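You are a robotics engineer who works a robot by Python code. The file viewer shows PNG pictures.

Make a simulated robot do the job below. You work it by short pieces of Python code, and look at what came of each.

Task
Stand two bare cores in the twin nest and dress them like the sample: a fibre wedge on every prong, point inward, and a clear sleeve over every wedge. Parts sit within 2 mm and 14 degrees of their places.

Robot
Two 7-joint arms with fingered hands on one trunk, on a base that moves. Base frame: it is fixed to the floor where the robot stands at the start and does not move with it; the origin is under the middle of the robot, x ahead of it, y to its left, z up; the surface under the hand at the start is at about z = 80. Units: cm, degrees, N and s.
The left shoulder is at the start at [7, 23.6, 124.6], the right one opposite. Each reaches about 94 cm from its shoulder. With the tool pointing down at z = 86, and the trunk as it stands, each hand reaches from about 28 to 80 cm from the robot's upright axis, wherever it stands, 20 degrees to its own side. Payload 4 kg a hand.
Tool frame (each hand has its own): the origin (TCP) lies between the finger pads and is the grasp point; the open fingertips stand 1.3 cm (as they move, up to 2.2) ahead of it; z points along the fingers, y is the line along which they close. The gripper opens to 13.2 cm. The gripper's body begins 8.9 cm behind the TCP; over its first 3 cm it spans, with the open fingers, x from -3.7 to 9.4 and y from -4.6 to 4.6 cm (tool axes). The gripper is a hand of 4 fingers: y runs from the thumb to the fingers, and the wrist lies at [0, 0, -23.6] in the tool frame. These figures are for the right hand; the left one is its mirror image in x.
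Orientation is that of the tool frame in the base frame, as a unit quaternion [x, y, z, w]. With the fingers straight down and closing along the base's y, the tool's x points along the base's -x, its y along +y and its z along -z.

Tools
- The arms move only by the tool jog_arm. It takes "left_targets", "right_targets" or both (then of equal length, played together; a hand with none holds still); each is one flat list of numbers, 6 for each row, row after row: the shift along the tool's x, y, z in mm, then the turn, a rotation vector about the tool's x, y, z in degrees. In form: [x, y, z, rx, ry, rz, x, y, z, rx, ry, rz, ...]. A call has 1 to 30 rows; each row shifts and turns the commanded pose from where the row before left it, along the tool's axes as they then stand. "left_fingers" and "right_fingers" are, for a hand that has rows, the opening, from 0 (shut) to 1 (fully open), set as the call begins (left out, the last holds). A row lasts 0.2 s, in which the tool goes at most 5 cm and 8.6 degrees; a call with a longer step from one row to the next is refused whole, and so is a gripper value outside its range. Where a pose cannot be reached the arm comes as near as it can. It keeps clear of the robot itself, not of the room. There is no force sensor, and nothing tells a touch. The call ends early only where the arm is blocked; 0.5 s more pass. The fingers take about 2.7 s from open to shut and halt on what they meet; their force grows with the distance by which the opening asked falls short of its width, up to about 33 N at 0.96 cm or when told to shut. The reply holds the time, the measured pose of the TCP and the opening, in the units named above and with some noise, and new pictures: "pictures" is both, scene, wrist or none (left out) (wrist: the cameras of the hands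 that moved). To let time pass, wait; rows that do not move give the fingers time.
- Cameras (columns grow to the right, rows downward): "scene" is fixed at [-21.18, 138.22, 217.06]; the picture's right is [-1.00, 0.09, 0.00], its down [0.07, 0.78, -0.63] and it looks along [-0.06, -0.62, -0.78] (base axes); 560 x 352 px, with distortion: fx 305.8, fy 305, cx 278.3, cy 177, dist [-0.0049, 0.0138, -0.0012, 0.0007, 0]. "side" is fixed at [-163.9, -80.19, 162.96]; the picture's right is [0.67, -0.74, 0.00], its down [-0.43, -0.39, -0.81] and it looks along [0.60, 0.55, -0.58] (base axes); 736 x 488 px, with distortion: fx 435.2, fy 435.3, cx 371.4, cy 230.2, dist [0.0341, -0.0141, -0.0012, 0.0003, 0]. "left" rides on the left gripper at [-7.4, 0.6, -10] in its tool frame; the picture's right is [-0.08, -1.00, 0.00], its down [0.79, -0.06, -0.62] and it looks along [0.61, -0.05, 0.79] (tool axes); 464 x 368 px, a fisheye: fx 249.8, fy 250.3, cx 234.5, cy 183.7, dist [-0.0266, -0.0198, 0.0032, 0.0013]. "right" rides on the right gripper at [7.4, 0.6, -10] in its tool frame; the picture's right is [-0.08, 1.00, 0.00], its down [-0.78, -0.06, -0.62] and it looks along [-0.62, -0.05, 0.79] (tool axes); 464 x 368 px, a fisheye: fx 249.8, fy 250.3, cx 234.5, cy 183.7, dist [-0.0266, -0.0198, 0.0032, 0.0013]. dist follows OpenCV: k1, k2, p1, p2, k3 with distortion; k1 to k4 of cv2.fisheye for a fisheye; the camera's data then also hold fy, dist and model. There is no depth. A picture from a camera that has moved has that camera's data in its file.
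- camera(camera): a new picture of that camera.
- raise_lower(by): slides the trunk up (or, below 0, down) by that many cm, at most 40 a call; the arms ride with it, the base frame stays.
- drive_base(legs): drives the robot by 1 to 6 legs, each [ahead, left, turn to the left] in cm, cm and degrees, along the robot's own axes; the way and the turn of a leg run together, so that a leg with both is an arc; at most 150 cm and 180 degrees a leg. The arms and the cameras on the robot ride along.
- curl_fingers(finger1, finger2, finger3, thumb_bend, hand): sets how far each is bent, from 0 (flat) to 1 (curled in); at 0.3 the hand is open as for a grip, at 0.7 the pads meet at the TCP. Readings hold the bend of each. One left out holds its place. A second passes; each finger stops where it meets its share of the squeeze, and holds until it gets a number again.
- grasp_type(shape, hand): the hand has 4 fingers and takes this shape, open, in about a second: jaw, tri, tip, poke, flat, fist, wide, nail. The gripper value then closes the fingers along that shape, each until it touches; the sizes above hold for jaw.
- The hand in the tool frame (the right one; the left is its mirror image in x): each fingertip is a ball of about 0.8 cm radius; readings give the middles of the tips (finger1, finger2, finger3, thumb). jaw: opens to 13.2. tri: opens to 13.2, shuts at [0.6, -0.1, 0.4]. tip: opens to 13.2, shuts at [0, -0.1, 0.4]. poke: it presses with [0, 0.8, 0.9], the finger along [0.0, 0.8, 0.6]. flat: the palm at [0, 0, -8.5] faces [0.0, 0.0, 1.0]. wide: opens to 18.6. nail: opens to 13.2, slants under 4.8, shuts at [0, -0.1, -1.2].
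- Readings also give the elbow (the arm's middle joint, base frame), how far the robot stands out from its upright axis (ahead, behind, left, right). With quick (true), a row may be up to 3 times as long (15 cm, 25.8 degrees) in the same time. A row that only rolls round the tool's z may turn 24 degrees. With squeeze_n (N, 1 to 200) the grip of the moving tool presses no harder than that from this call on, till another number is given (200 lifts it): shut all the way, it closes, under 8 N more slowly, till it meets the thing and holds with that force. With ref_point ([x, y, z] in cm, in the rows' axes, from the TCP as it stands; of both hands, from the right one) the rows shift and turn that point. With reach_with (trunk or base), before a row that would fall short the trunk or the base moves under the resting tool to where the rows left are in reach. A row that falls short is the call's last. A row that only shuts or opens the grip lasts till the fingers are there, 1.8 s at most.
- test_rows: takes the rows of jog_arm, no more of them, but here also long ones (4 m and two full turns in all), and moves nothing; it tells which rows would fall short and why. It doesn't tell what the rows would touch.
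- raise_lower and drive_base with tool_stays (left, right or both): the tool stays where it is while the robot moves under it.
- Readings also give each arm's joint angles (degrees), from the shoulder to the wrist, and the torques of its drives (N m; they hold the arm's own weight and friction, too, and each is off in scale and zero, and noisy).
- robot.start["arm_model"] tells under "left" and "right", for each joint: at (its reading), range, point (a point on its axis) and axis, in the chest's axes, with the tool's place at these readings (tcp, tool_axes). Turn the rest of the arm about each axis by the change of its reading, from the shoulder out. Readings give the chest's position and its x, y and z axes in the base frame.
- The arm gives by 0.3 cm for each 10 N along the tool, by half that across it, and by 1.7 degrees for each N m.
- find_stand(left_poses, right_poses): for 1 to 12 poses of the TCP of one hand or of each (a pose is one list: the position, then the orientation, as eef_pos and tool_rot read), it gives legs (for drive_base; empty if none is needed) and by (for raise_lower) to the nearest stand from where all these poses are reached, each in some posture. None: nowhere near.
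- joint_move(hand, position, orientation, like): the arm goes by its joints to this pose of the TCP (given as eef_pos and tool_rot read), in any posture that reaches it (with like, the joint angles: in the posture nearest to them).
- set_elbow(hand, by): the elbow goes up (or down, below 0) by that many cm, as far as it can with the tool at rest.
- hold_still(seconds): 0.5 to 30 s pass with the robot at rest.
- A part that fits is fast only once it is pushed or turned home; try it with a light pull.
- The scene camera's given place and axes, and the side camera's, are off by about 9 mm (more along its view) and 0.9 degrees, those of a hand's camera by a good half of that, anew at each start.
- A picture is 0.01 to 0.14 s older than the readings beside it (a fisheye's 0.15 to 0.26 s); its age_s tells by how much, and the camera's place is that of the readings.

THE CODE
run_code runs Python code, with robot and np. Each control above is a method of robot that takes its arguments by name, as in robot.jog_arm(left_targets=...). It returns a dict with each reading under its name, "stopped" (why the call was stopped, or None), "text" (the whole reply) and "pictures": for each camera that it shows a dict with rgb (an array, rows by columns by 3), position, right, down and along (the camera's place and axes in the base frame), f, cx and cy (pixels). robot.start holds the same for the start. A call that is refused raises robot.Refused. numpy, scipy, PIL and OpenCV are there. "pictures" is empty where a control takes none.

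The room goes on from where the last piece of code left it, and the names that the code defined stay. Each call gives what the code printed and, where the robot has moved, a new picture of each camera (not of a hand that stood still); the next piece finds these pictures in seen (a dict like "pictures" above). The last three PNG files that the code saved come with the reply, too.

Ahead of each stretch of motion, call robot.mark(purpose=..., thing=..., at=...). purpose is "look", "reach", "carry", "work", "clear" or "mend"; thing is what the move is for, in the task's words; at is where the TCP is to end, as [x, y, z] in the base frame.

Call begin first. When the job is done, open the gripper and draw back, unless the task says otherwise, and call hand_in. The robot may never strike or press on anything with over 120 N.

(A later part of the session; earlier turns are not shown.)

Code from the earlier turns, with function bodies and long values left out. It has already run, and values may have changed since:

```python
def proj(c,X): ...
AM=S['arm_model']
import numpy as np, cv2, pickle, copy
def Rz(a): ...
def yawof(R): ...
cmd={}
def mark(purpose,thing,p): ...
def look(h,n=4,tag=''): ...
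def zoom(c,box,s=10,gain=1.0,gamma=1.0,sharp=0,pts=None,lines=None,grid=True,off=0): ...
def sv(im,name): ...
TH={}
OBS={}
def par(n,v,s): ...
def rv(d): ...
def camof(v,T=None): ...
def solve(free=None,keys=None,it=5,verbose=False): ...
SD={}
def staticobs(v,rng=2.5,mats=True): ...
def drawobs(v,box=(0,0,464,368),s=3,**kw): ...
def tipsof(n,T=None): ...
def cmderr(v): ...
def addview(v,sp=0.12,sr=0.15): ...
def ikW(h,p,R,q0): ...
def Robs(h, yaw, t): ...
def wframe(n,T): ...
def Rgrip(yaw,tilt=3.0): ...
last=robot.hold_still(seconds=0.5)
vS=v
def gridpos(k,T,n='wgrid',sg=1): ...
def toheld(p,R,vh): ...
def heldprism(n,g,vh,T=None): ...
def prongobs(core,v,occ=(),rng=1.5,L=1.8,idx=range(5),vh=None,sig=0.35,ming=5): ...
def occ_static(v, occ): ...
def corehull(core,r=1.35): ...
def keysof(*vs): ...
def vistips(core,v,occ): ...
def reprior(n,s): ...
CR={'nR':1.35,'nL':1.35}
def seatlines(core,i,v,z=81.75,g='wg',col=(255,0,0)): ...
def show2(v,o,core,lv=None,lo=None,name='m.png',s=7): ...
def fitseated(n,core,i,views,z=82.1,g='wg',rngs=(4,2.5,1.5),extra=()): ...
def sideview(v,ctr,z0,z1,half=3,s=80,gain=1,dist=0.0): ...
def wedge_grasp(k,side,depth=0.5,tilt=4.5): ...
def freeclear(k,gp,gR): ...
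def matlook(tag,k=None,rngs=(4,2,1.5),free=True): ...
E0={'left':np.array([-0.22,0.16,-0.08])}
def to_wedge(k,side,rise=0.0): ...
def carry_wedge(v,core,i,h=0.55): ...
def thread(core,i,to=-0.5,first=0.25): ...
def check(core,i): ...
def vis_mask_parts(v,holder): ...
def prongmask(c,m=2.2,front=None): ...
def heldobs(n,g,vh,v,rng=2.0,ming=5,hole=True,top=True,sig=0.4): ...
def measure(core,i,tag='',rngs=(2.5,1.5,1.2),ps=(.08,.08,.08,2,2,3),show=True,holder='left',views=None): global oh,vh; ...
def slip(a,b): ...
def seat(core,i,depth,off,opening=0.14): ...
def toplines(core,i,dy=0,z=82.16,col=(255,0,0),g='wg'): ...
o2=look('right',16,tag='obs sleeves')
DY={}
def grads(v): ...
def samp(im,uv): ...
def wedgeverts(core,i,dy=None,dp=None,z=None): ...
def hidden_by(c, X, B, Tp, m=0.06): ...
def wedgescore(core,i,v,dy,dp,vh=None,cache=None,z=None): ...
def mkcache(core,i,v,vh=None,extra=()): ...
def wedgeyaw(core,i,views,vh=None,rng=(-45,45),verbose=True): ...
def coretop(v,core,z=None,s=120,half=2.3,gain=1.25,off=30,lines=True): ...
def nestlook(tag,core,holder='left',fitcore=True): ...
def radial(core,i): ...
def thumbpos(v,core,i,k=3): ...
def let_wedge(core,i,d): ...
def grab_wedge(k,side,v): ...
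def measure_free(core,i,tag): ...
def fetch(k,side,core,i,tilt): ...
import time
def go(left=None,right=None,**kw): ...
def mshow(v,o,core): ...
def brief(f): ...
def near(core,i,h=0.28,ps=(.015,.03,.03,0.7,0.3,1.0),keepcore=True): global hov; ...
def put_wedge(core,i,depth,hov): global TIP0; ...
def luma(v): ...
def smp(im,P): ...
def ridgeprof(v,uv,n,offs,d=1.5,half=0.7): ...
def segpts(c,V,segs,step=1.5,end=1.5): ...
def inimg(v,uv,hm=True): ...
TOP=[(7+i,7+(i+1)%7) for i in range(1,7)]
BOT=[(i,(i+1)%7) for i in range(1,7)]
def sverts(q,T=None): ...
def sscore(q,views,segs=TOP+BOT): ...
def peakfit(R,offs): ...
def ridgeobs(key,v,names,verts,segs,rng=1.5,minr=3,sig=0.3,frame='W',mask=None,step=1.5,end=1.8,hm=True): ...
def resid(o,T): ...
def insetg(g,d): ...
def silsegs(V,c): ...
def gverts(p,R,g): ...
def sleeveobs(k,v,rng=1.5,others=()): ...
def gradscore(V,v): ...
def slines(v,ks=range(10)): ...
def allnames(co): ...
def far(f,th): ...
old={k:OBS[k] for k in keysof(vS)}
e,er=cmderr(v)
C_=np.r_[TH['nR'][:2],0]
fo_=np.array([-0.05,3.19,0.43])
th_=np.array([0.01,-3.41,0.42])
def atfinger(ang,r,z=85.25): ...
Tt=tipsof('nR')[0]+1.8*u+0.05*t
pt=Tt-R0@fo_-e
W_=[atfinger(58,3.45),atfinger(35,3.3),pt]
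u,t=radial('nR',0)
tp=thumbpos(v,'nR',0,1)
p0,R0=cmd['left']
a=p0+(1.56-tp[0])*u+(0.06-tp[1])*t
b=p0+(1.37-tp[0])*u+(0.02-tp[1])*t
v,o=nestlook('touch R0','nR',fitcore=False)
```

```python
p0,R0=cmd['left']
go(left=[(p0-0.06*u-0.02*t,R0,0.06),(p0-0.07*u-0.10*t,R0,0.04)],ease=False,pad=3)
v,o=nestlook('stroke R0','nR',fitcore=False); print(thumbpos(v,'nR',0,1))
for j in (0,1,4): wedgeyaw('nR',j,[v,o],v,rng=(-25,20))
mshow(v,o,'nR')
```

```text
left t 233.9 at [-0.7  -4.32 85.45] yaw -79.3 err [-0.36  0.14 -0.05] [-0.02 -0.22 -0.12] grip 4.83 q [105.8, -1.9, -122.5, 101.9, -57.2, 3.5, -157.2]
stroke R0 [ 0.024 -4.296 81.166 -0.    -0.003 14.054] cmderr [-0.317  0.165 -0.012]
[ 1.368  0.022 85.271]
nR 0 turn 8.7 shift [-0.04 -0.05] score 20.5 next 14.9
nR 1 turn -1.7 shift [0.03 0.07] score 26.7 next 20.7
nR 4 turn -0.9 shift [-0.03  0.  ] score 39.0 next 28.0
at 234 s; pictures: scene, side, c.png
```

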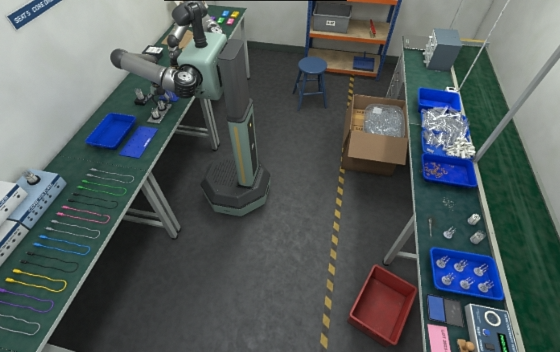

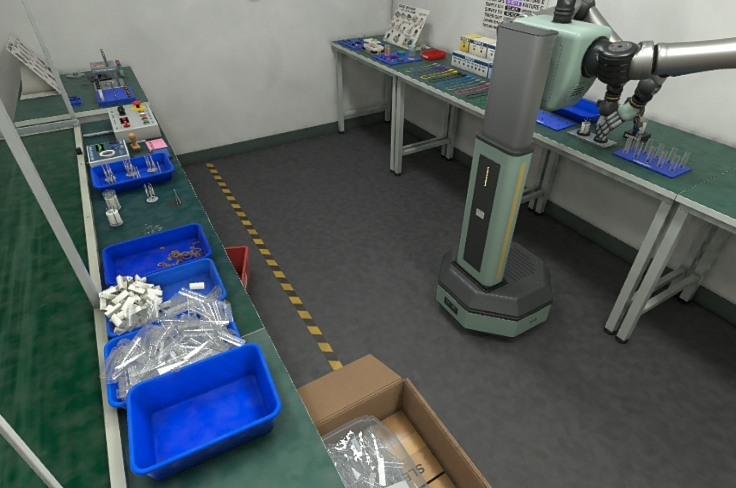

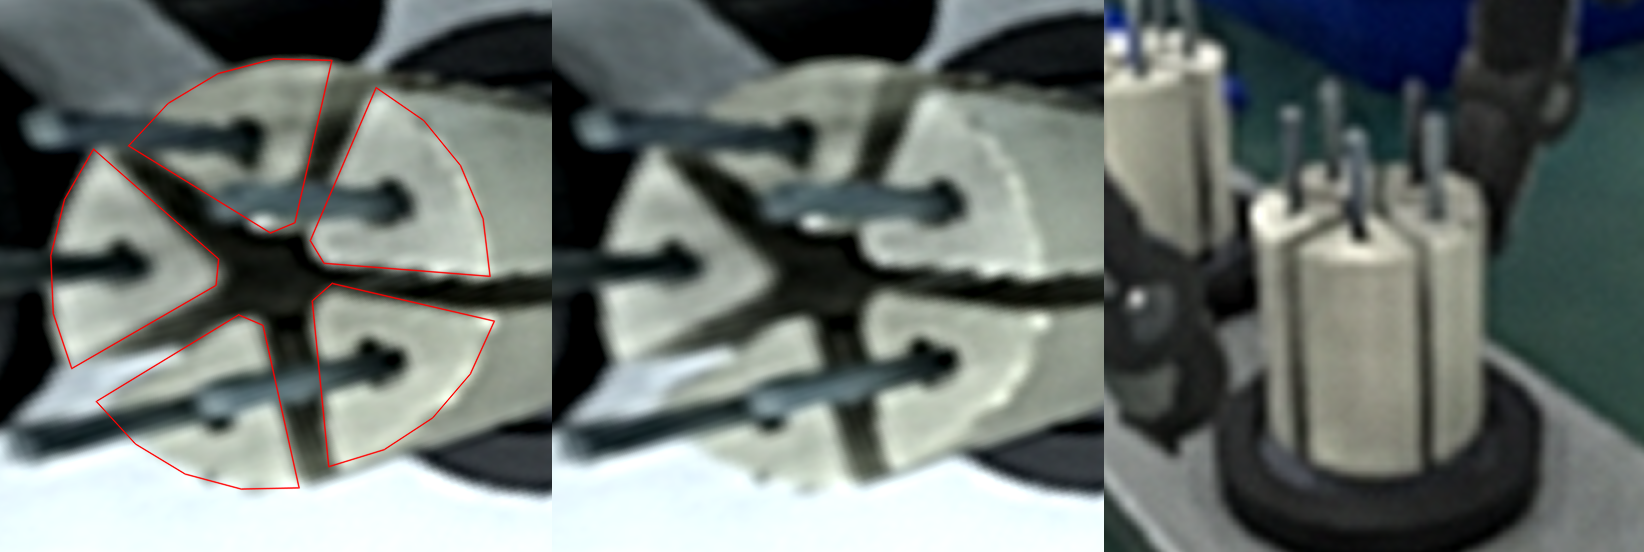

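```python
p0,R0=cmd['left']
go(left=[(p0-0.02*u-0.09*t,R0,0.04)],ease=False,pad=3)
v,o=nestlook('stroke R0 b','nR',fitcore=False); print(thumbpos(v,'nR',0,1))
for j in (0,1,4): wedgeyaw('nR',j,[v,o],v,rng=(-25,20))
mshow(v,o,'nR')
```

```text
left t 235.2 at [-0.66 -4.31 85.56] yaw -79.3 err [-0.33  0.25  0.06] [-0.02 -0.22 -0.12] grip 4.83 q [105.8, -2.0, -122.4, 101.7, -57.2, 3.6, -157.1]
stroke R0 b [ 0.024 -4.296 81.166 -0.    -0.003 14.054] cmderr [-0.32   0.137  0.016]
[ 1.338 -0.095 85.298]
nR 0 turn 2.3 shift [-0.05 -0.01] score 19.2 next 14.7
nR 1 turn -1.8 shift [0.03 0.06] score 26.0 next 21.0
nR 4 turn -2.8 shift [-0.04 -0.03] score 39.8 next 31.0
at 235 s; pictures: scene, side, c.png
```

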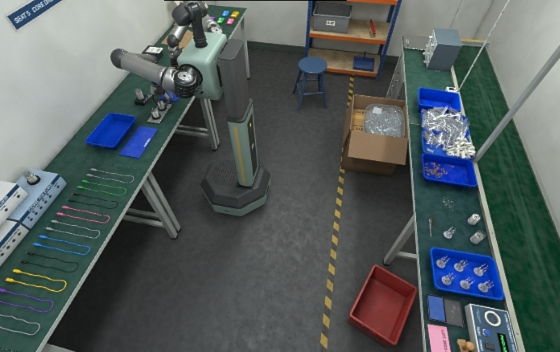

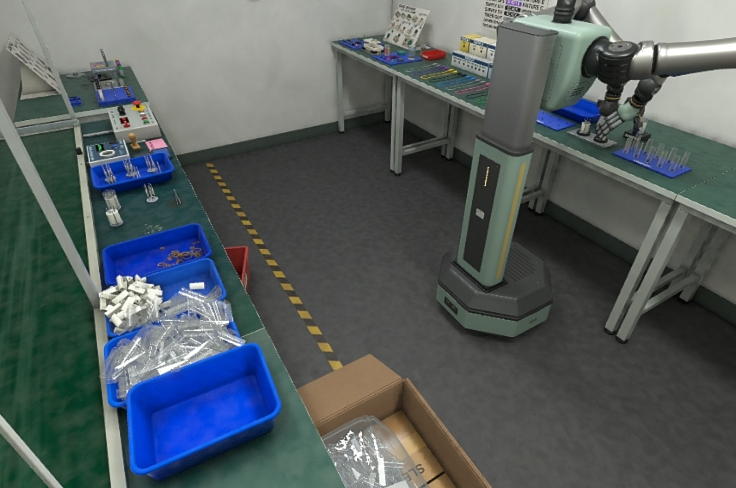

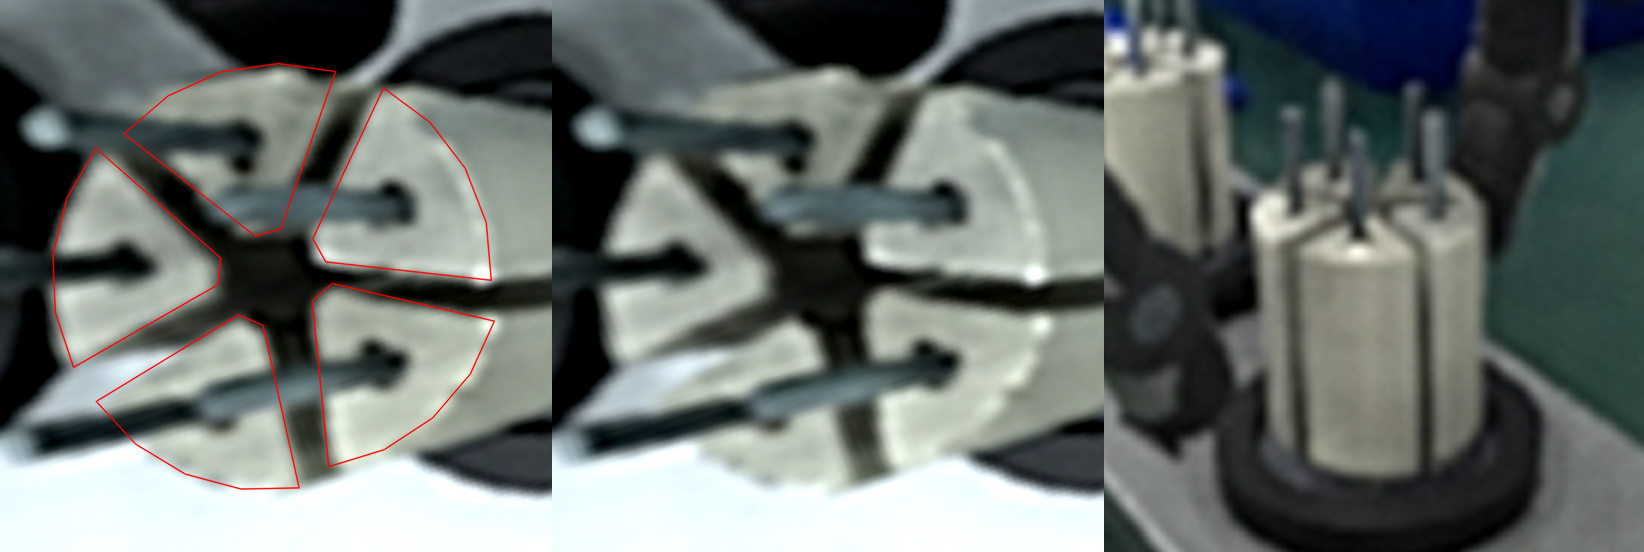

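```python
SEQ=[('s1','T','nL',2),('s2','T','nL',3),('s0','T','nL',4),('s3','F','nL',1),('s5','F','nL',0),('s8','F','nR',0),('s7','F','nR',4),('s6','F','nR',3),('s4','T','nR',1),('s9','T','nR',2)]
SLEFT=list(range(10))
def wrapR(psi): return (psi+93)%360-93
def sleeve_grasp(k,side,depth=0.8,tilt=6.0):
    q=TH[k]; g=TH['sg']; psi=wrapR(q[2]+(90 if side=='T' else -90)); R=Rgrip(psi,tilt)
    m=(g[0]-g[3])/2; P=np.r_[q[:2]+m*Rz(q[2])[:2,0],TH['sz'][0]+g[4]-depth]
    return P-R@np.array([0,-0.12,0.4]),R,psi
def spareclear(k,gp,gR,left):
    best=(99,None)
    for y_,z_ in((10.1,-1.1),(9.5,-0.6),(8.8,-0.1)):
        for sx in(-2.3,2.3):
            f=gp+gR@np.array([sx,y_,z_])
            for j in left:
                if 's%d'%j==k: continue
                dh=max(np.linalg.norm(f[:2]-TH['s%d'%j][:2])-1.2,0); dz=max(f[2]-87.37,0); best=min(best,(round(np.hypot(dh,dz)-1.05,2),'s%d'%j))
            for n,r_,zt in(('nR',2.0,88.3),('nL',2.0,88.3),('sample',2.2,90.6)):
                cc=TH[n][:2] if n!='sample' else np.array([18.9,-9.4]); best=min(best,(round(np.hypot(max(np.linalg.norm(f[:2]-cc)-r_,0),max(f[2]-zt,0))-1.05,2),n))
    return best
rd=robot.camera(camera='right'); print([k for k in last if 'joint' in k], AM['right']['range'])
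q=np.array(last['right_joint_angles'] if 'right_joint_angles' in last else [109,52,-125,138,-47,-13,15],float); print(q)
lf_=list(SLEFT)
for k,side,core,i in SEQ:
    gp,gR,psi=sleeve_grasp(k,side); a=TH[core][5]+72*i; ps=wrapR(a-90 if side=='T' else a+90)
    print(k,side,'psi %.0f -> %s%d %.0f'%(psi,core,i,ps),[spareclear(k,*sleeve_grasp(k,side,0.8,t_)[:2],lf_) for t_ in(4,6,8)]); lf_.remove(int(k[1]))
print(ikW('right',*sleeve_grasp('s1','T')[:2],q))
```

```text
['left_joint angles', 'left_joint torques', 'right_joint angles', 'right_joint torques', "left joints allow a turn about the tool's z of"] [[-66.0, 170.0], [-23.0, 147.0], [-147.0, 147.0], [2.0, 144.0], [-84.0, 84.0], [-115.0, 115.0], [-172.0, 172.0]]
[ 109.   52. -125.  138.  -47.  -13.   15.]
s1 T psi 84 -> nL2 89 [(np.float64(6.47), 's0'), (np.float64(6.44), 's0'), (np.float64(6.42), 's0')]
s2 T psi 159 -> nL3 161 [(np.float64(-0.71), 's4'), (np.float64(-0.42), 's4'), (np.float64(-0.12), 's4')]
s0 T psi 237 -> nL4 233 [(np.float64(-0.41), 's6'), (np.float64(-0.24), 's6'), (np.float64(-0.0), 's6')]
s3 F psi 170 -> nL1 197 [(np.float64(1.99), 's4'), (np.float64(1.99), 's4'), (np.float64(2.02), 's4')]
s5 F psi 124 -> nL0 125 [(np.float64(4.1), 's6'), (np.float64(4.08), 's6'), (np.float64(4.08), 's6')]
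s8 F psi 62 -> nR0 104 [(np.float64(4.64), 's7'), (np.float64(4.62), 's7'), (np.float64(4.61), 's7')]
s7 F psi 0 -> nR4 32 [(np.float64(2.27), 's6'), (np.float64(2.27), 's6'), (np.float64(2.3), 's6')]
s6 F psi -39 -> nR3 -40 [(np.float64(5.55), 'sample'), (np.float64(5.63), 'sample'), (np.float64(5.73), 'sample')]
s4 T psi -39 -> nR1 -4 [(np.float64(3.33), 's9'), (np.float64(3.32), 's9'), (np.float64(3.32), 's9')]
s9 T psi 21 -> nR2 68 [(np.float64(20.0), 'nR'), (np.float64(20.09), 'nR'), (np.float64(20.2), 'nR')]
(array([ 104.653,   39.82 , -122.212,  111.77 ,  -66.467,    8.05 ,  -15.452]), np.float64(9.457119337899693e-06))
at 235 s; pictures: none, as the robot has not moved
```

```python
import functools, itertools
GR={(k,s):sleeve_grasp('s%d'%k,s) for k in range(10) for s in 'TF'}
BLK={ks:{j for j in range(10) if j!=ks[0] and spareclear('s%d'%ks[0],*GR[ks][:2],[j])[0]<0.5 and spareclear('s%d'%ks[0],*GR[ks][:2],[j])[1]=='s%d'%j} for ks in GR}
BAD={ks for ks in GR if spareclear('s%d'%ks[0],*GR[ks][:2],[])[0]<0.5}
q0=np.array([104.6,39.8,-122.2,111.8,-66.5,8,-15.])
J7={ks:q0[6]+0 for ks in GR}
for ks in GR:
    qq=q0.copy()
    for ps in np.linspace(84,GR[ks][2],8): qq,err=ikW('right',GR[ks][0],Rgrip(ps,6),qq)
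    J7[ks]=qq[6]
    if err>1e-2 or abs(qq[6])>160: BAD.add(ks)
print(BLK,BAD)
def tpsi(side,core,i): a=TH[core][5]+72*i; return wrapR(a-90 if side=='T' else a+90)
def orders(core):
    out=[]
    for st in range(5):
        for dirs in itertools.product('TF',repeat=4):
            for first in 'TF':
                lo=hi=st; s=[(first,core,st)]
                for d_ in dirs:
                    if d_=='T': hi+=1; s.append(('T',core,hi%5))
                    else: lo-=1; s.append(('F',core,lo%5))
                P=[tpsi(*x) for x in s]
                if min(P)>-70 and max(P)<240: out.append((np.abs(np.diff(P)).sum(),s))
    return sorted(out)[:14]
res=[]
for (c1,A) in orders('nL'):
    for (c2,B) in orders('nR'):
        TS=A+B; P=[62]+[tpsi(*x) for x in TS]
        if np.abs(np.diff(P)).sum()>760: continue
        @functools.lru_cache(None)
        def best(n,left):
            if n==10: return 0,()
            b=(1e9,())
            for k in left:
                ks=(k,TS[n][0])
                if ks in BAD or BLK[ks]&set(left): continue
                c_=abs(GR[ks][2]-P[n])+abs(GR[ks][2]-P[n+1])+0.5*abs(GR[ks][2]-P[n+1]); r=best(n+1,tuple(j for j in left if j!=k))
                if c_+r[0]<b[0]: b=(c_+r[0],(k,)+r[1])
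            return b
        r=best(0,tuple(range(10))); res.append((r[0],r[1],TS))
res.sort(key=lambda x:x[0])
for c_,ks,TS in res[:4]: print(round(c_),[('s%d'%k,t[0],round(GR[(k,t[0])][2]),t[1]+str(t[2]),round(tpsi(*t))) for k,t in zip(ks,TS)])
```

```text
{(0, 'T'): {6}, (0, 'F'): set(), (1, 'T'): set(), (1, 'F'): set(), (2, 'T'): {4}, (2, 'F'): {0, 5, 6}, (3, 'T'): {1}, (3, 'F'): set(), (4, 'T'): {8}, (4, 'F'): set(), (5, 'T'): set(), (5, 'F'): {1}, (6, 'T'): {2}, (6, 'F'): set(), (7, 'T'): {9}, (7, 'F'): {5}, (8, 'T'): set(), (8, 'F'): {2}, (9, 'T'): {2, 3, 7}, (9, 'F'): set()} {(1, 'F'), (8, 'T')}
801 [('s9', 'F', 201, 'nL1', 197), ('s4', 'F', 141, 'nL0', 125), ('s0', 'F', 57, 'nL4', 53), ('s1', 'T', 84, 'nL2', 89), ('s2', 'T', 159, 'nL3', 161), ('s3', 'F', 170, 'nR1', 176), ('s5', 'F', 124, 'nR0', 104), ('s6', 'T', 141, 'nR2', 68), ('s8', 'F', 62, 'nR4', 32), ('s7', 'F', 0, 'nR3', -40)]
810 [('s9', 'F', 201, 'nL1', 197), ('s4', 'F', 141, 'nL0', 125), ('s1', 'T', 84, 'nL2', 89), ('s0', 'F', 57, 'nL4', 53), ('s2', 'T', 159, 'nL3', 161), ('s3', 'F', 170, 'nR1', 176), ('s5', 'F', 124, 'nR0', 104), ('s6', 'T', 141, 'nR2', 68), ('s8', 'F', 62, 'nR4', 32), ('s7', 'F', 0, 'nR3', -40)]
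850 [('s9', 'F', 201, 'nL1', 197), ('s4', 'F', 141, 'nL0', 125), ('s0', 'F', 57, 'nL4', 53), ('s1', 'T', 84, 'nL2', 89), ('s2', 'T', 159, 'nL3', 161), ('s6', 'T', 141, 'nR2', 68), ('s3', 'F', 170, 'nR1', 176), ('s7', 'T', 180, 'nR3', 140), ('s5', 'F', 124, 'nR0', 104), ('s8', 'F', 62, 'nR4', 32)]
859 [('s9', 'F', 201, 'nL1', 197), ('s4', 'F', 141, 'nL0', 125), ('s1', 'T', 84, 'nL2', 89), ('s0', 'F', 57, 'nL4', 53), ('s2', 'T', 159, 'nL3', 161), ('s6', 'T', 141, 'nR2', 68), ('s3', 'F', 170, 'nR1', 176), ('s7', 'T', 180, 'nR3', 140), ('s5', 'F', 124, 'nR0', 104), ('s8', 'F', 62, 'nR4', 32)]
at 235 s; pictures: none, as the robot has not moved
```

```python
SEQ=[('s9','F','nL',1),('s4','F','nL',0),('s0','F','nL',4),('s1','T','nL',2),('s2','T','nL',3),('s3','F','nR',1),('s5','F','nR',0),('s6','T','nR',2),('s8','F','nR',4),('s7','F','nR',3)]
u,t=radial('nR',0); p0,R0=cmd['left']
pO=np.array([-8.8,14.4,90.3]); RO=Robs('left',-55,22)
mark('clear','fibre wedge',p0+0.45*u+[0,0,5.3])
go(left=[(p0+0.15*u,R0,0.08),(p0+0.45*u+[0,0,0.1],R0,0.25),(p0+0.45*u+[0,0,1.8],R0,1.0),(p0+0.45*u+[0,0,5.3],R0,1.8)],ease=False,pad=2)
v,o=nestlook('off R0','nR')
for j in range(5): wedgeyaw('nR',j,[v,o],v,rng=(-25,20))
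mshow(v,o,'nR')
print(yawof(RO),RO.round(2)); qq=np.array(last['left_joint angles'],float)
for ps in np.linspace(-79,125,10): qq,err=ikW('left',pO,Rgrip(ps,0),qq)
print(ikW('left',pO,RO,qq))
```

```text
left t 237.3 at [-0.11 -4.27 90.75] yaw -79.3 err [-0.21  0.18 -0.05] [-0.12 -0.16 -0.13] grip 4.83 q [111.4, 0.2, -118.5, 104.1, -60.0, 8.6, -156.8]
off R0 [ 0.015 -4.289 81.166  0.001  0.001 13.237] cmderr [-0.317  0.176  0.036]
nR 0 turn 4.4 shift [-0.06 -0.03] score 22.9 next 21.8
nR 1 turn 2.3 shift [0.   0.05] score 15.3 next 11.9
nR 2 turn -0.2 shift [-0.    0.03] score 26.0 next 20.6
nR 3 turn -7.5 shift [ 0.04 -0.03] score 36.3 next 23.7
nR 4 turn -2.3 shift [0.   0.01] score 38.6 next 33.4
125.00000000000001 [[ 0.53 -0.82  0.21]
 [-0.76 -0.57 -0.31]
 [ 0.37  0.   -0.93]]
(array([  89.165,   61.21 , -102.098,  143.358,  -61.83 ,  -19.671,   21.422]), np.float64(4.6140776080232816e-05))
at 237 s; pictures: scene, left, side, c.png
```

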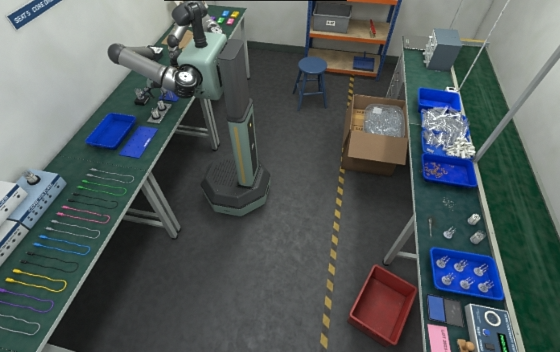

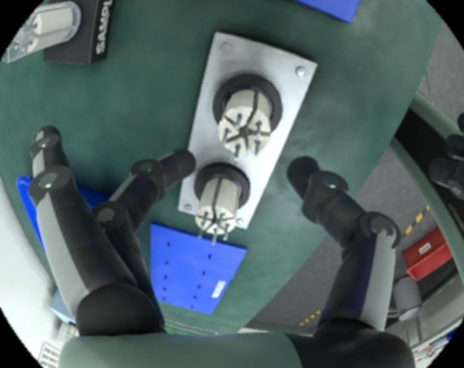

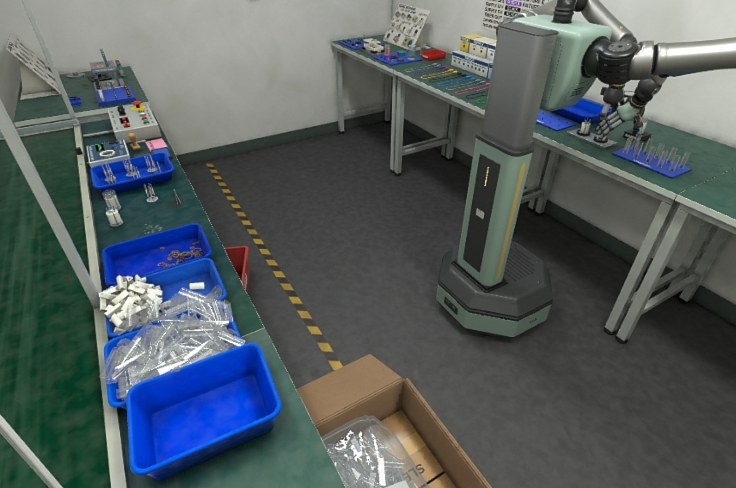

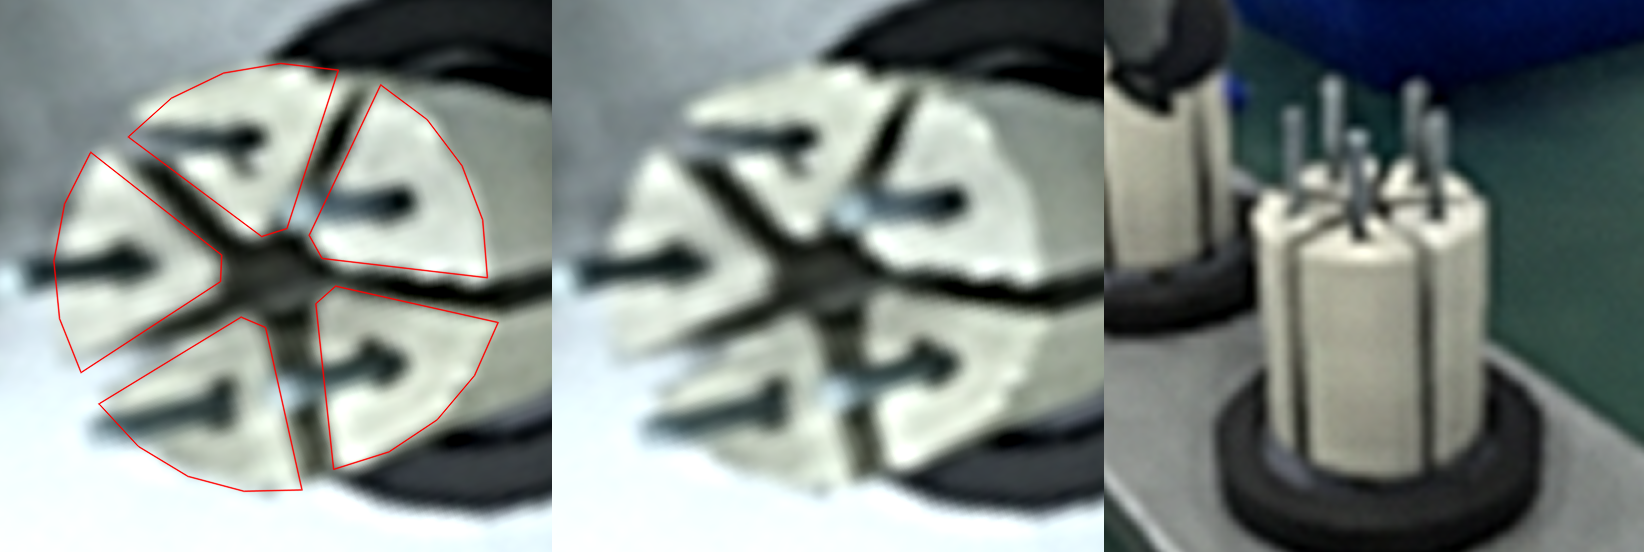

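```python
TH['nR'][:]=[0.03,-4.28,81.165,0,0,13.5]
for j,y_ in enumerate([1.5,-3,-1,-6,-1.5]): DY[('nR',j)]=y_
pO=np.array([7.0,15.3,90.3]); RO=Robs('left',-113,22)
qq=np.array(last['left_joint angles'],float)
for ps in np.linspace(-79,67,10): qq,err=ikW('left',pO,Rgrip(ps,0),qq)
print(ikW('left',pO,RO,qq))
E0['right']=np.array([-0.1,0.0,-0.1]); print(E0)
gp,gR,psi=sleeve_grasp('s9','F'); hv=gp-E0['right']+[0,0,2.8]
p0,R0=cmd['left']; pr,Rr=cmd['right']
WL=[(np.array([0.8,-1.0,91.8]),Rgrip(-55,4)),(np.array([3.5,7.0,92.0]),Rgrip(5,0)),(np.array([6.3,13.5,91.0]),Robs('left',-125,15)),(pO,RO)]
WR=[(np.array([-5.3,-17.0,91.6]),Robs('right',80,15)),(np.array([-1.0,-26,91.8]),Rgrip(135,2)),(np.r_[hv[:2]+[-0.8,1.8],90.8],Rgrip(190,6)),(hv,gR)]
r=go(left=WL,right=WR,test=True); print(r if isinstance(r,str) else r['text'][:600] if isinstance(r,dict) else r)
```

```text
(array([  99.063,   40.467, -112.704,   93.094,  -61.122,   24.821,  -57.279]), np.float64(8.937767021240553e-06))
{'left': array([-0.22,  0.16, -0.08]), 'right': array([-0.1,  0. , -0.1])}
every row is in reach
left fingertips at the last pose, as now bent (base frame): [[48.0, -8.7, 90.5], [51.5, -15.4, 89.8], [45.2, -12.0, 92.2], [56.6, -19.6, 90.0]]
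right fingertips at the last pose, as now bent (base frame): [[39.3, -74.4, 90.1], [37.1, -74.6, 90.1], [34.8, -74.7, 90.1], [36.0, -59.8, 88.7]]
at 237 s; pictures: scene, side
```

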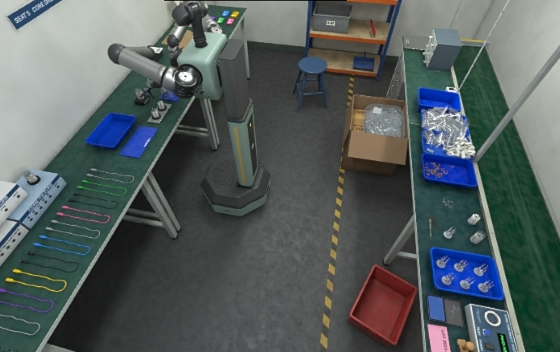

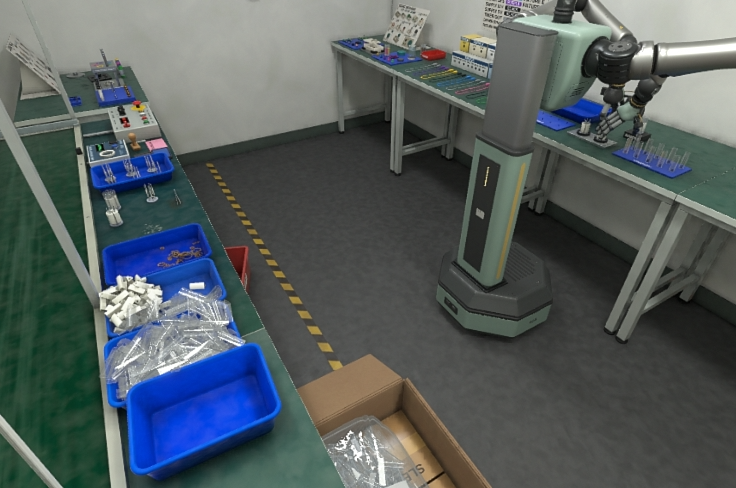

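```python
mark('reach','clear sleeve',gp)
r=robot.grasp_type(shape='tip',hand='right'); last.update({k:r[k] for k in r if k.startswith('right')}); print(r['right_fingertips'])
go(left=WL,right=WR,lf=0.8,rf=0.23,pad=2)
v=look('right',3,tag='pre s9'); o=look('left',4,tag='obs left')
sv(np.hstack([zoom(v,(150,40,320,220),4,sharp=1,gain=1.3,grid=False),zoom(o,(150,110,320,290),4,sharp=1,gain=1.2,grid=False)[::-1,::-1]]),'a.png')
```

```text
[[2.36, 10.03, -0.96], [-0.03, 7.41, 0.52], [-2.24, 9.94, -0.93], [0.05, -7.56, 0.41]]
left t 243.4 at [ 6.82 15.35 90.19] yaw 66.7 err [-0.18  0.05 -0.11] [ 0.1   0.18 -0.27] grip 10.54 q [95.8, 41.7, -107.4, 93.4, -65.1, 22.4, -58.6]
right t 243.4 at [  4.96 -37.48  89.82] yaw -158.4 err [-0.01 -0.07 -0.04] [0.04 0.   0.18] grip 3.22 q [114.4, 51.7, -131.5, 105.0, -67.9, 3.4, -152.4]
at 244 s; pictures: scene, right, left, side, a.png
```

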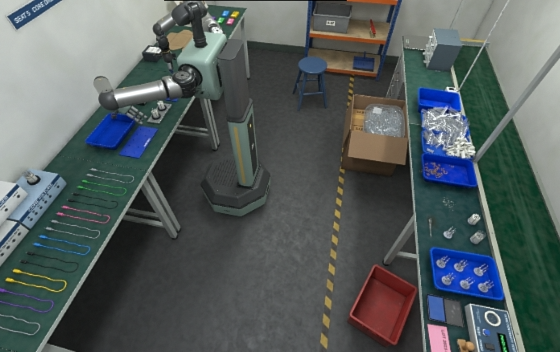

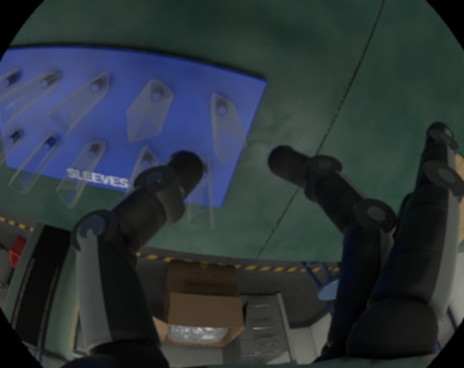

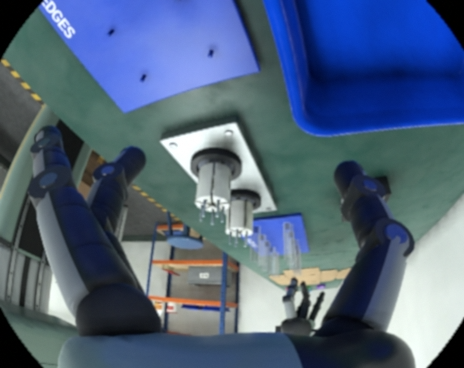

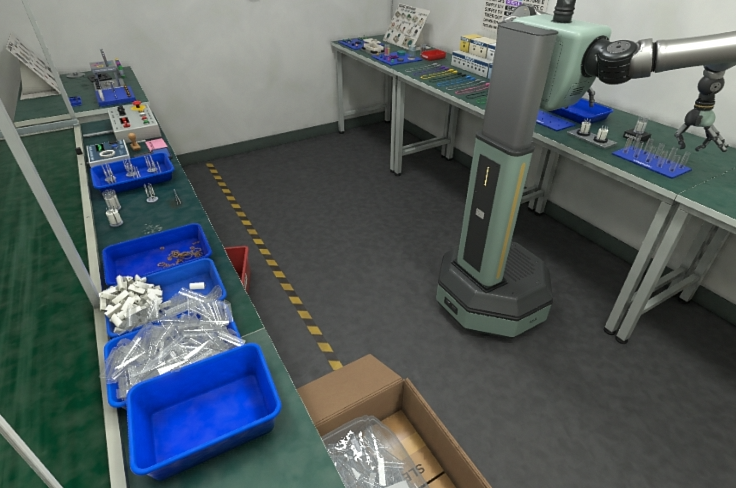

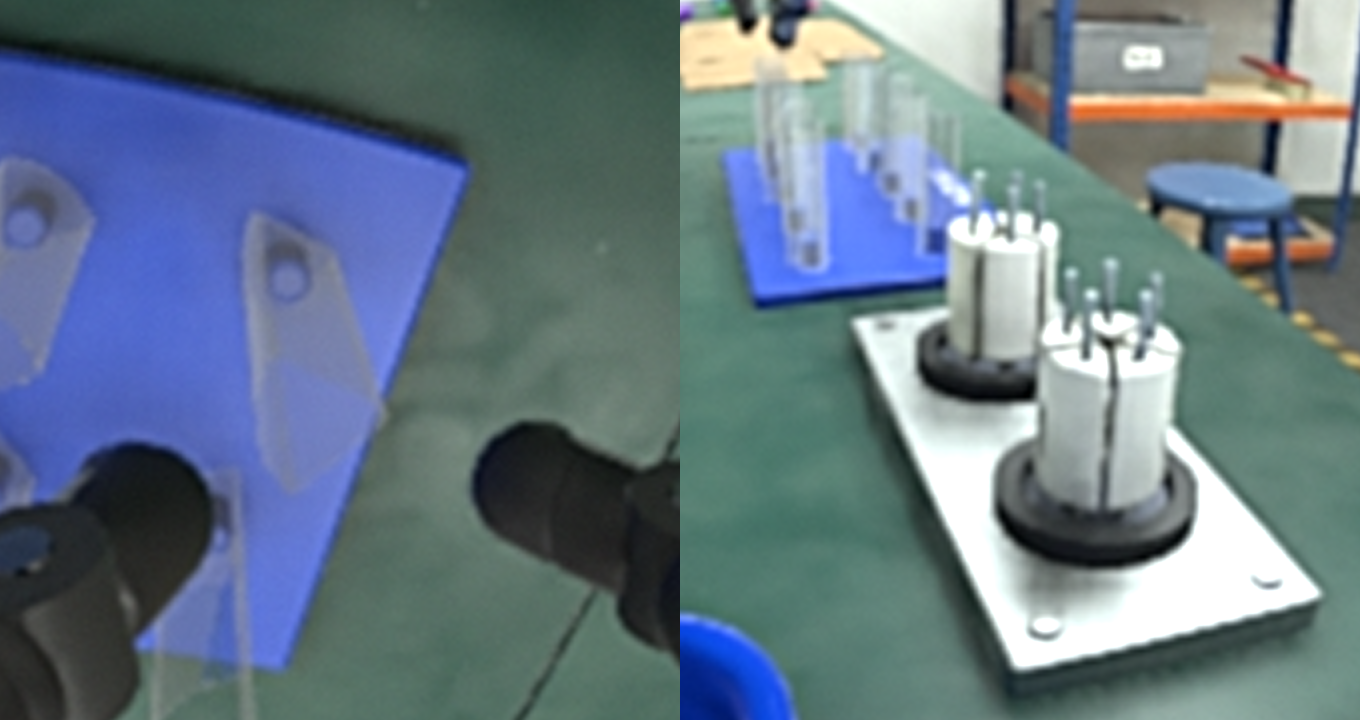

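```python
def sprism(k): return gverts(*wframe('s%d'%k,TH),TH['sg'])
def slook(tag,k=None,v=None,free=True,rngs=(4,2.5,1.5),skip=()):
    if v is None: v=look('right',3,tag=tag)
    addview(v); vn='v%d'%v['id']
    for rng in rngs:
        staticobs(v,rng); [OBS.pop((v['id'],kk),None) for kk in('rL1','rR1')]
        occ_static(v,[sprism(j) for j in SLEFT]+[corehull(n,2.0) for n in CR])
        for j in SLEFT:
            if j not in skip and np.linalg.norm(TH['s%d'%j][:2]-camof(v)['position'][:2])<22: sleeveobs(j,v,min(rng,2.5),SLEFT)
        solve([vn]+([k] if (k and free and rng<3) else []),keysof(v))
    rr=np.concatenate([resid(OBS[kk],TH) for kk in keysof(v)])
    print(tag,'n',len(rr),'rms %.2f'%np.sqrt(np.minimum(rr**2,2).mean()),'view',TH[vn],'sd',SD[vn].round(2),'cmderr',*cmderr(v),TH[k] if k else '')
    return v
for k in range(10): reprior('s%d'%k,[.03,.03,1.5])
v=slook('pre s9','s9',v); vpre=v
sv(drawobs(v,(0,30,290,240),5,sharp=1,gain=1.3),'a.png')
addview(o)
for rng in(4,2,1.5):
    staticobs(o,rng); [OBS.pop((o['id'],kk),None) for kk in('rL1','rR1')]; occ_static(o,[corehull(n,CR[n]) for n in CR]+[sprism(j) for j in SLEFT]); solve(['v%d'%o['id']],keysof(o))
print(TH['v%d'%o['id']],SD['v%d'%o['id']].round(2),camof(o)['position'])
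for n in('nR','nL'): reprior(n,[.03,.03,.01,.05,.05,0.7])
for rng in(2,1.5):
    for n in('nR','nL'): prongobs(n,o,rng=rng,L=1.45)
    solve(['nR','nL','v%d'%o['id']],keysof(o))
print(TH['nR'],TH['nL'],TH['v%d'%o['id']]); oh=o; oL=o
sv(drawobs(o,(40,20,330,290),4,sharp=1,gain=1.1)[::-1,::-1],'b.png')
```

```text
pre s9 n 663 rms 0.44 view [ 0.002  0.09  -0.03  -0.034  0.09  -0.002] sd [0.01 0.   0.01 0.03 0.04 0.02] cmderr [-0.133  0.027 -0.071] [-0.17   0.148  0.093] [  4.774 -37.379 292.473]
[-0.018  0.015  0.002  0.075 -0.027  0.081] [0.04 0.02 0.04 0.07 0.12 0.09] [10.174 25.561 97.115]
[ 0.004 -4.277 81.168 -0.002 -0.009 13.518] [ 0.052  4.637 81.153  0.004 -0.01  34.282] [-0.047 -0.015 -0.074  0.013  0.069  0.175]
at 244 s; pictures: a.png, b.png
```

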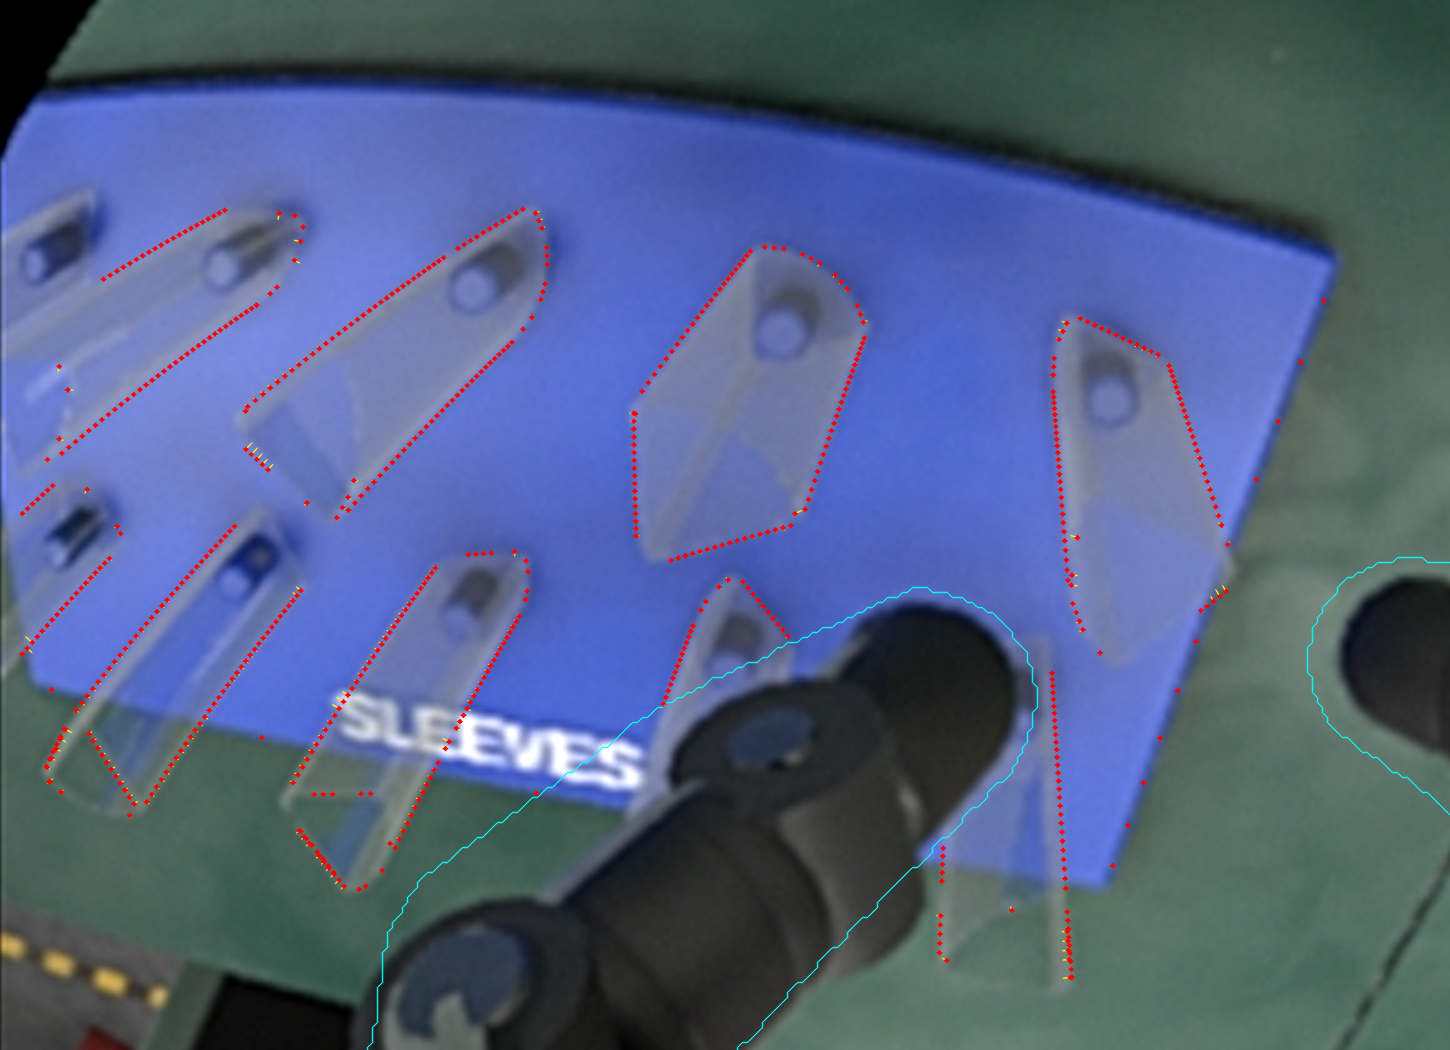

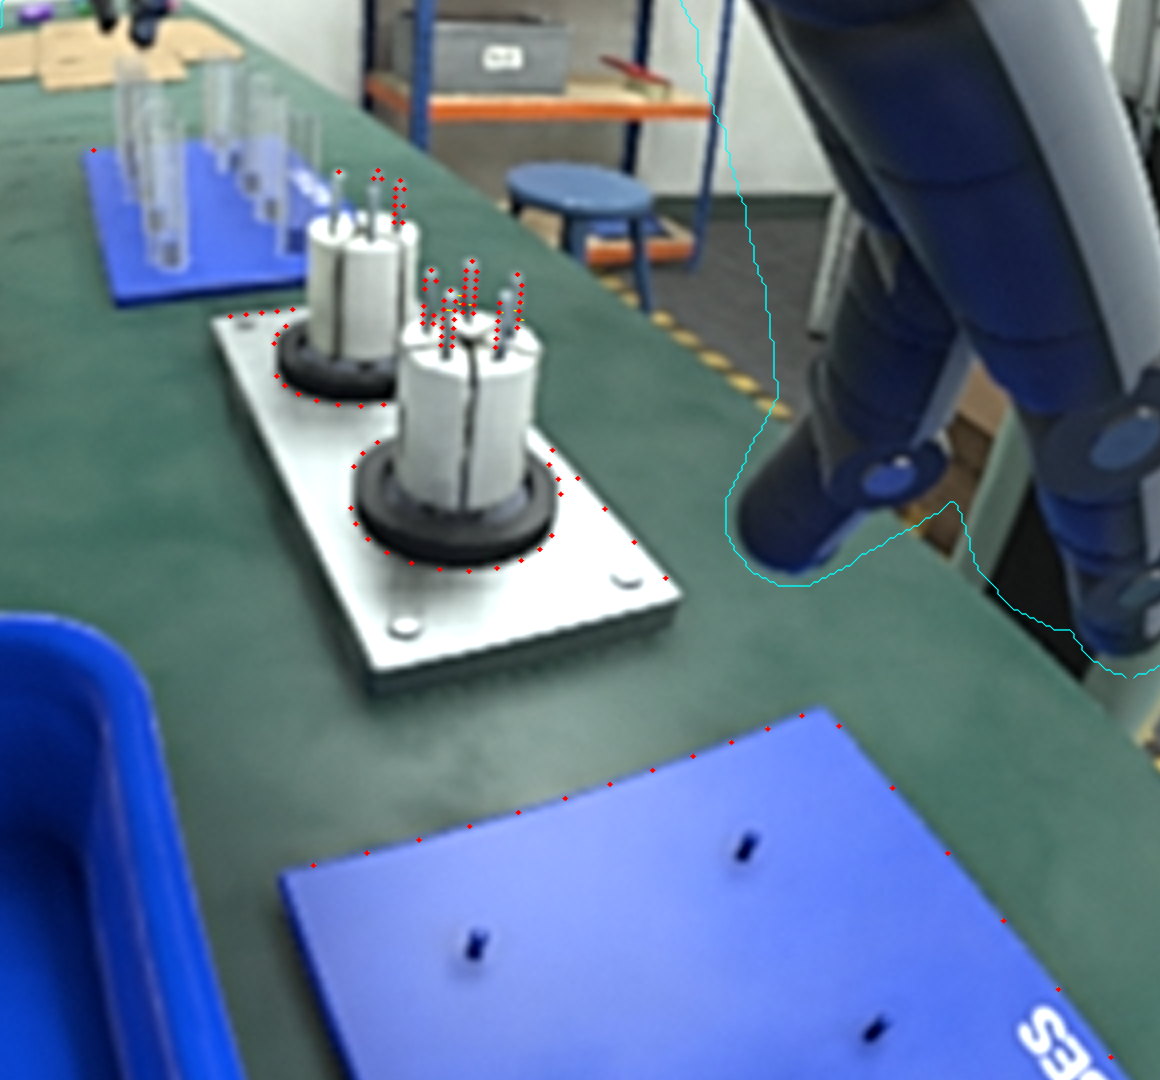

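```python
t0=time.time()
for k in range(10): par('s%d'%k,TH['s%d'%k],[.15,.15,5])
for it in range(2):
    for j in SLEFT:
        for vv in (vS,o2,vpre):
            if vv is not vpre or j in(9,8,7,4,3,2): sleeveobs(j,vv,1.3,SLEFT)
            else: [OBS.pop((vv['id'],'s%d%s'%(j,e_)),None) for e_ in 'er']
    ks=keysof(vS,o2,vpre)
    solve(['sg','sz','rb']+['s%d'%k for k in range(10)]+['v%d'%vv['id'] for vv in(vS,o2,vpre)],ks)
print(TH['sg'],TH['sz'],time.time()-t0)
for vv in(vS,o2,vpre):
    rr=np.concatenate([resid(OBS[kk],TH) for kk in keysof(vv) if kk[1][0]=='s' and kk[1][-1]=='e']); print(vv['id'],TH['v%d'%vv['id']],'rms %.2f'%np.sqrt(np.minimum(rr**2,2).mean()))
for k in range(10): print(k,TH['s%d'%k],(TH['s%d'%k][:2]-gridpos(k,TH,'sgrid',-1)).round(2))
# shape from the close view alone
keep={n:TH[n].copy() for n in TH}
for k in range(10): reprior('s%d'%k,[.03,.03,2])
solve(['sg']+['s%d'%k for k in(9,8,7,4,3,2)],keysof(vpre)); print('close only',TH['sg'],SD['sg'].round(3))
for n in keep: TH[n][:]=keep[n]
print(cmderr(vpre))
```

```text
[0.95  0.469 1.134 0.88  6.712 0.139] [80.672] 3.086993455886841
22 [-0.137 -0.094  0.03   0.031 -0.089 -0.032] rms 0.21
56 [-0.083  0.003  0.038 -0.086  0.015 -0.124] rms 0.15
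187 [-0.028  0.094 -0.005 -0.031 -0.046  0.149] rms 0.27
0 [ -1.195 -17.271 145.653] [-0.17  0.08]
1 [ -1.155 -22.283 353.111] [-0.11  0.07]
2 [ -1.174 -27.289  65.457] [-0.12  0.06]
3 [ -1.229 -32.34  260.306] [-0.16  0.01]
4 [ -1.25  -37.327 230.325] [-0.17  0.02]
5 [  4.824 -17.332 214.016] [-0.15  0.03]
6 [  4.821 -22.318  50.83 ] [-0.14  0.05]
7 [  4.799 -27.316  88.992] [-0.14  0.05]
8 [  4.754 -32.305 151.985] [-0.18  0.06]
9 [  4.788 -37.361 294.264] [-0.13  0.01]
close only [0.948 0.48  1.132 0.88  6.71  0.122] [0.006 0.008 0.004 0.001 0.012 0.008]
(array([-0.162,  0.031, -0.046]), array([-0.167,  0.011,  0.244]))
at 244 s; pictures: none, as the robot has not moved
```

```python
par('sg',[0.95,0.478,1.135,0.87,6.71,0.13],0.01); TH['s9'][2]=293.0
def close_sleeve(k,side,v,sq=3):
    gp,gR,psi=sleeve_grasp(k,side); e,er=cmderr(v); e=0.7*e+0.3*E0['right']; gRc=rv(-0.7*er)@gR
    print('psi %.1f'%psi,'e',e,'spare',spareclear(k,gp,gR,SLEFT))
    go(right=[(gp-e+[0,0,1.4],gRc,1.3),(gp-e,gRc,0.8)],ease=False)
    go(right=[cmd['right']],rf=0.08,squeeze_n=sq,pad=1)
    print('tips',last['right_fingertips'])
close_sleeve('s9','F',vpre)
vg=slook('grip s9',None,skip=(9,))
p,R=wframe('s9',TH); q=toheld(p,R,vg); print('expected in hand',q)
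par('ih',q,[.1,.12,.06,4,4,5]); par('sq',[1.0],0.05)
def hlines(v,vh):
    c=camof(v); B,Tp=heldprism('ih','sg',vh); V=np.vstack([B,Tp]); return [proj(c,V[[a,b]]) for a,b in TOP+BOT+[(7,8),(0,1)]+[s for s in silsegs(V,c) if s[1]==s[0]+7]]
box=(180,85,290,215)
sv(np.hstack([zoom(vg,box,7,sharp=1,gain=1.4,lines=hlines(vg,vg)),zoom(vg,box,7,sharp=1,gain=1.4,grid=False)]),'a.png')
```

```text
psi 203.0 e [-0.143  0.021 -0.062] spare (np.float64(9.48), 's4')
right t 244.9 at [  4.99 -37.7   87.04] yaw -157.4 err [ 0.02 -0.21 -0.01] [-0.14  0.17 -0.27] grip 3.22 q [108.8, 52.4, -128.4, 103.0, -67.4, 0.4, -155.0]
right t 246.4 at [  4.99 -37.68  87.06] yaw -157.5 err [ 0.01 -0.19  0.01] [-0.1   0.05 -0.38] grip 1.67 q [108.8, 52.4, -128.4, 103.1, -67.3, 0.4, -154.9]
tips [[2.29, 9.29, -0.47], [0.04, 1.39, 0.51], [-2.27, 9.3, -0.49], [0.02, -1.79, 0.31]]
grip s9 n 574 rms 0.36 view [ 0.025  0.043  0.142 -0.101  0.01   0.003] sd [0.   0.   0.01 0.03 0.04 0.02] cmderr [-0.106 -0.096 -0.03 ] [-0.266  0.17  -0.312] 
expected in hand [-0.033 -0.912 -6.291 -6.076  0.208 90.472]
at 246 s; pictures: scene, right, side, a.png
```

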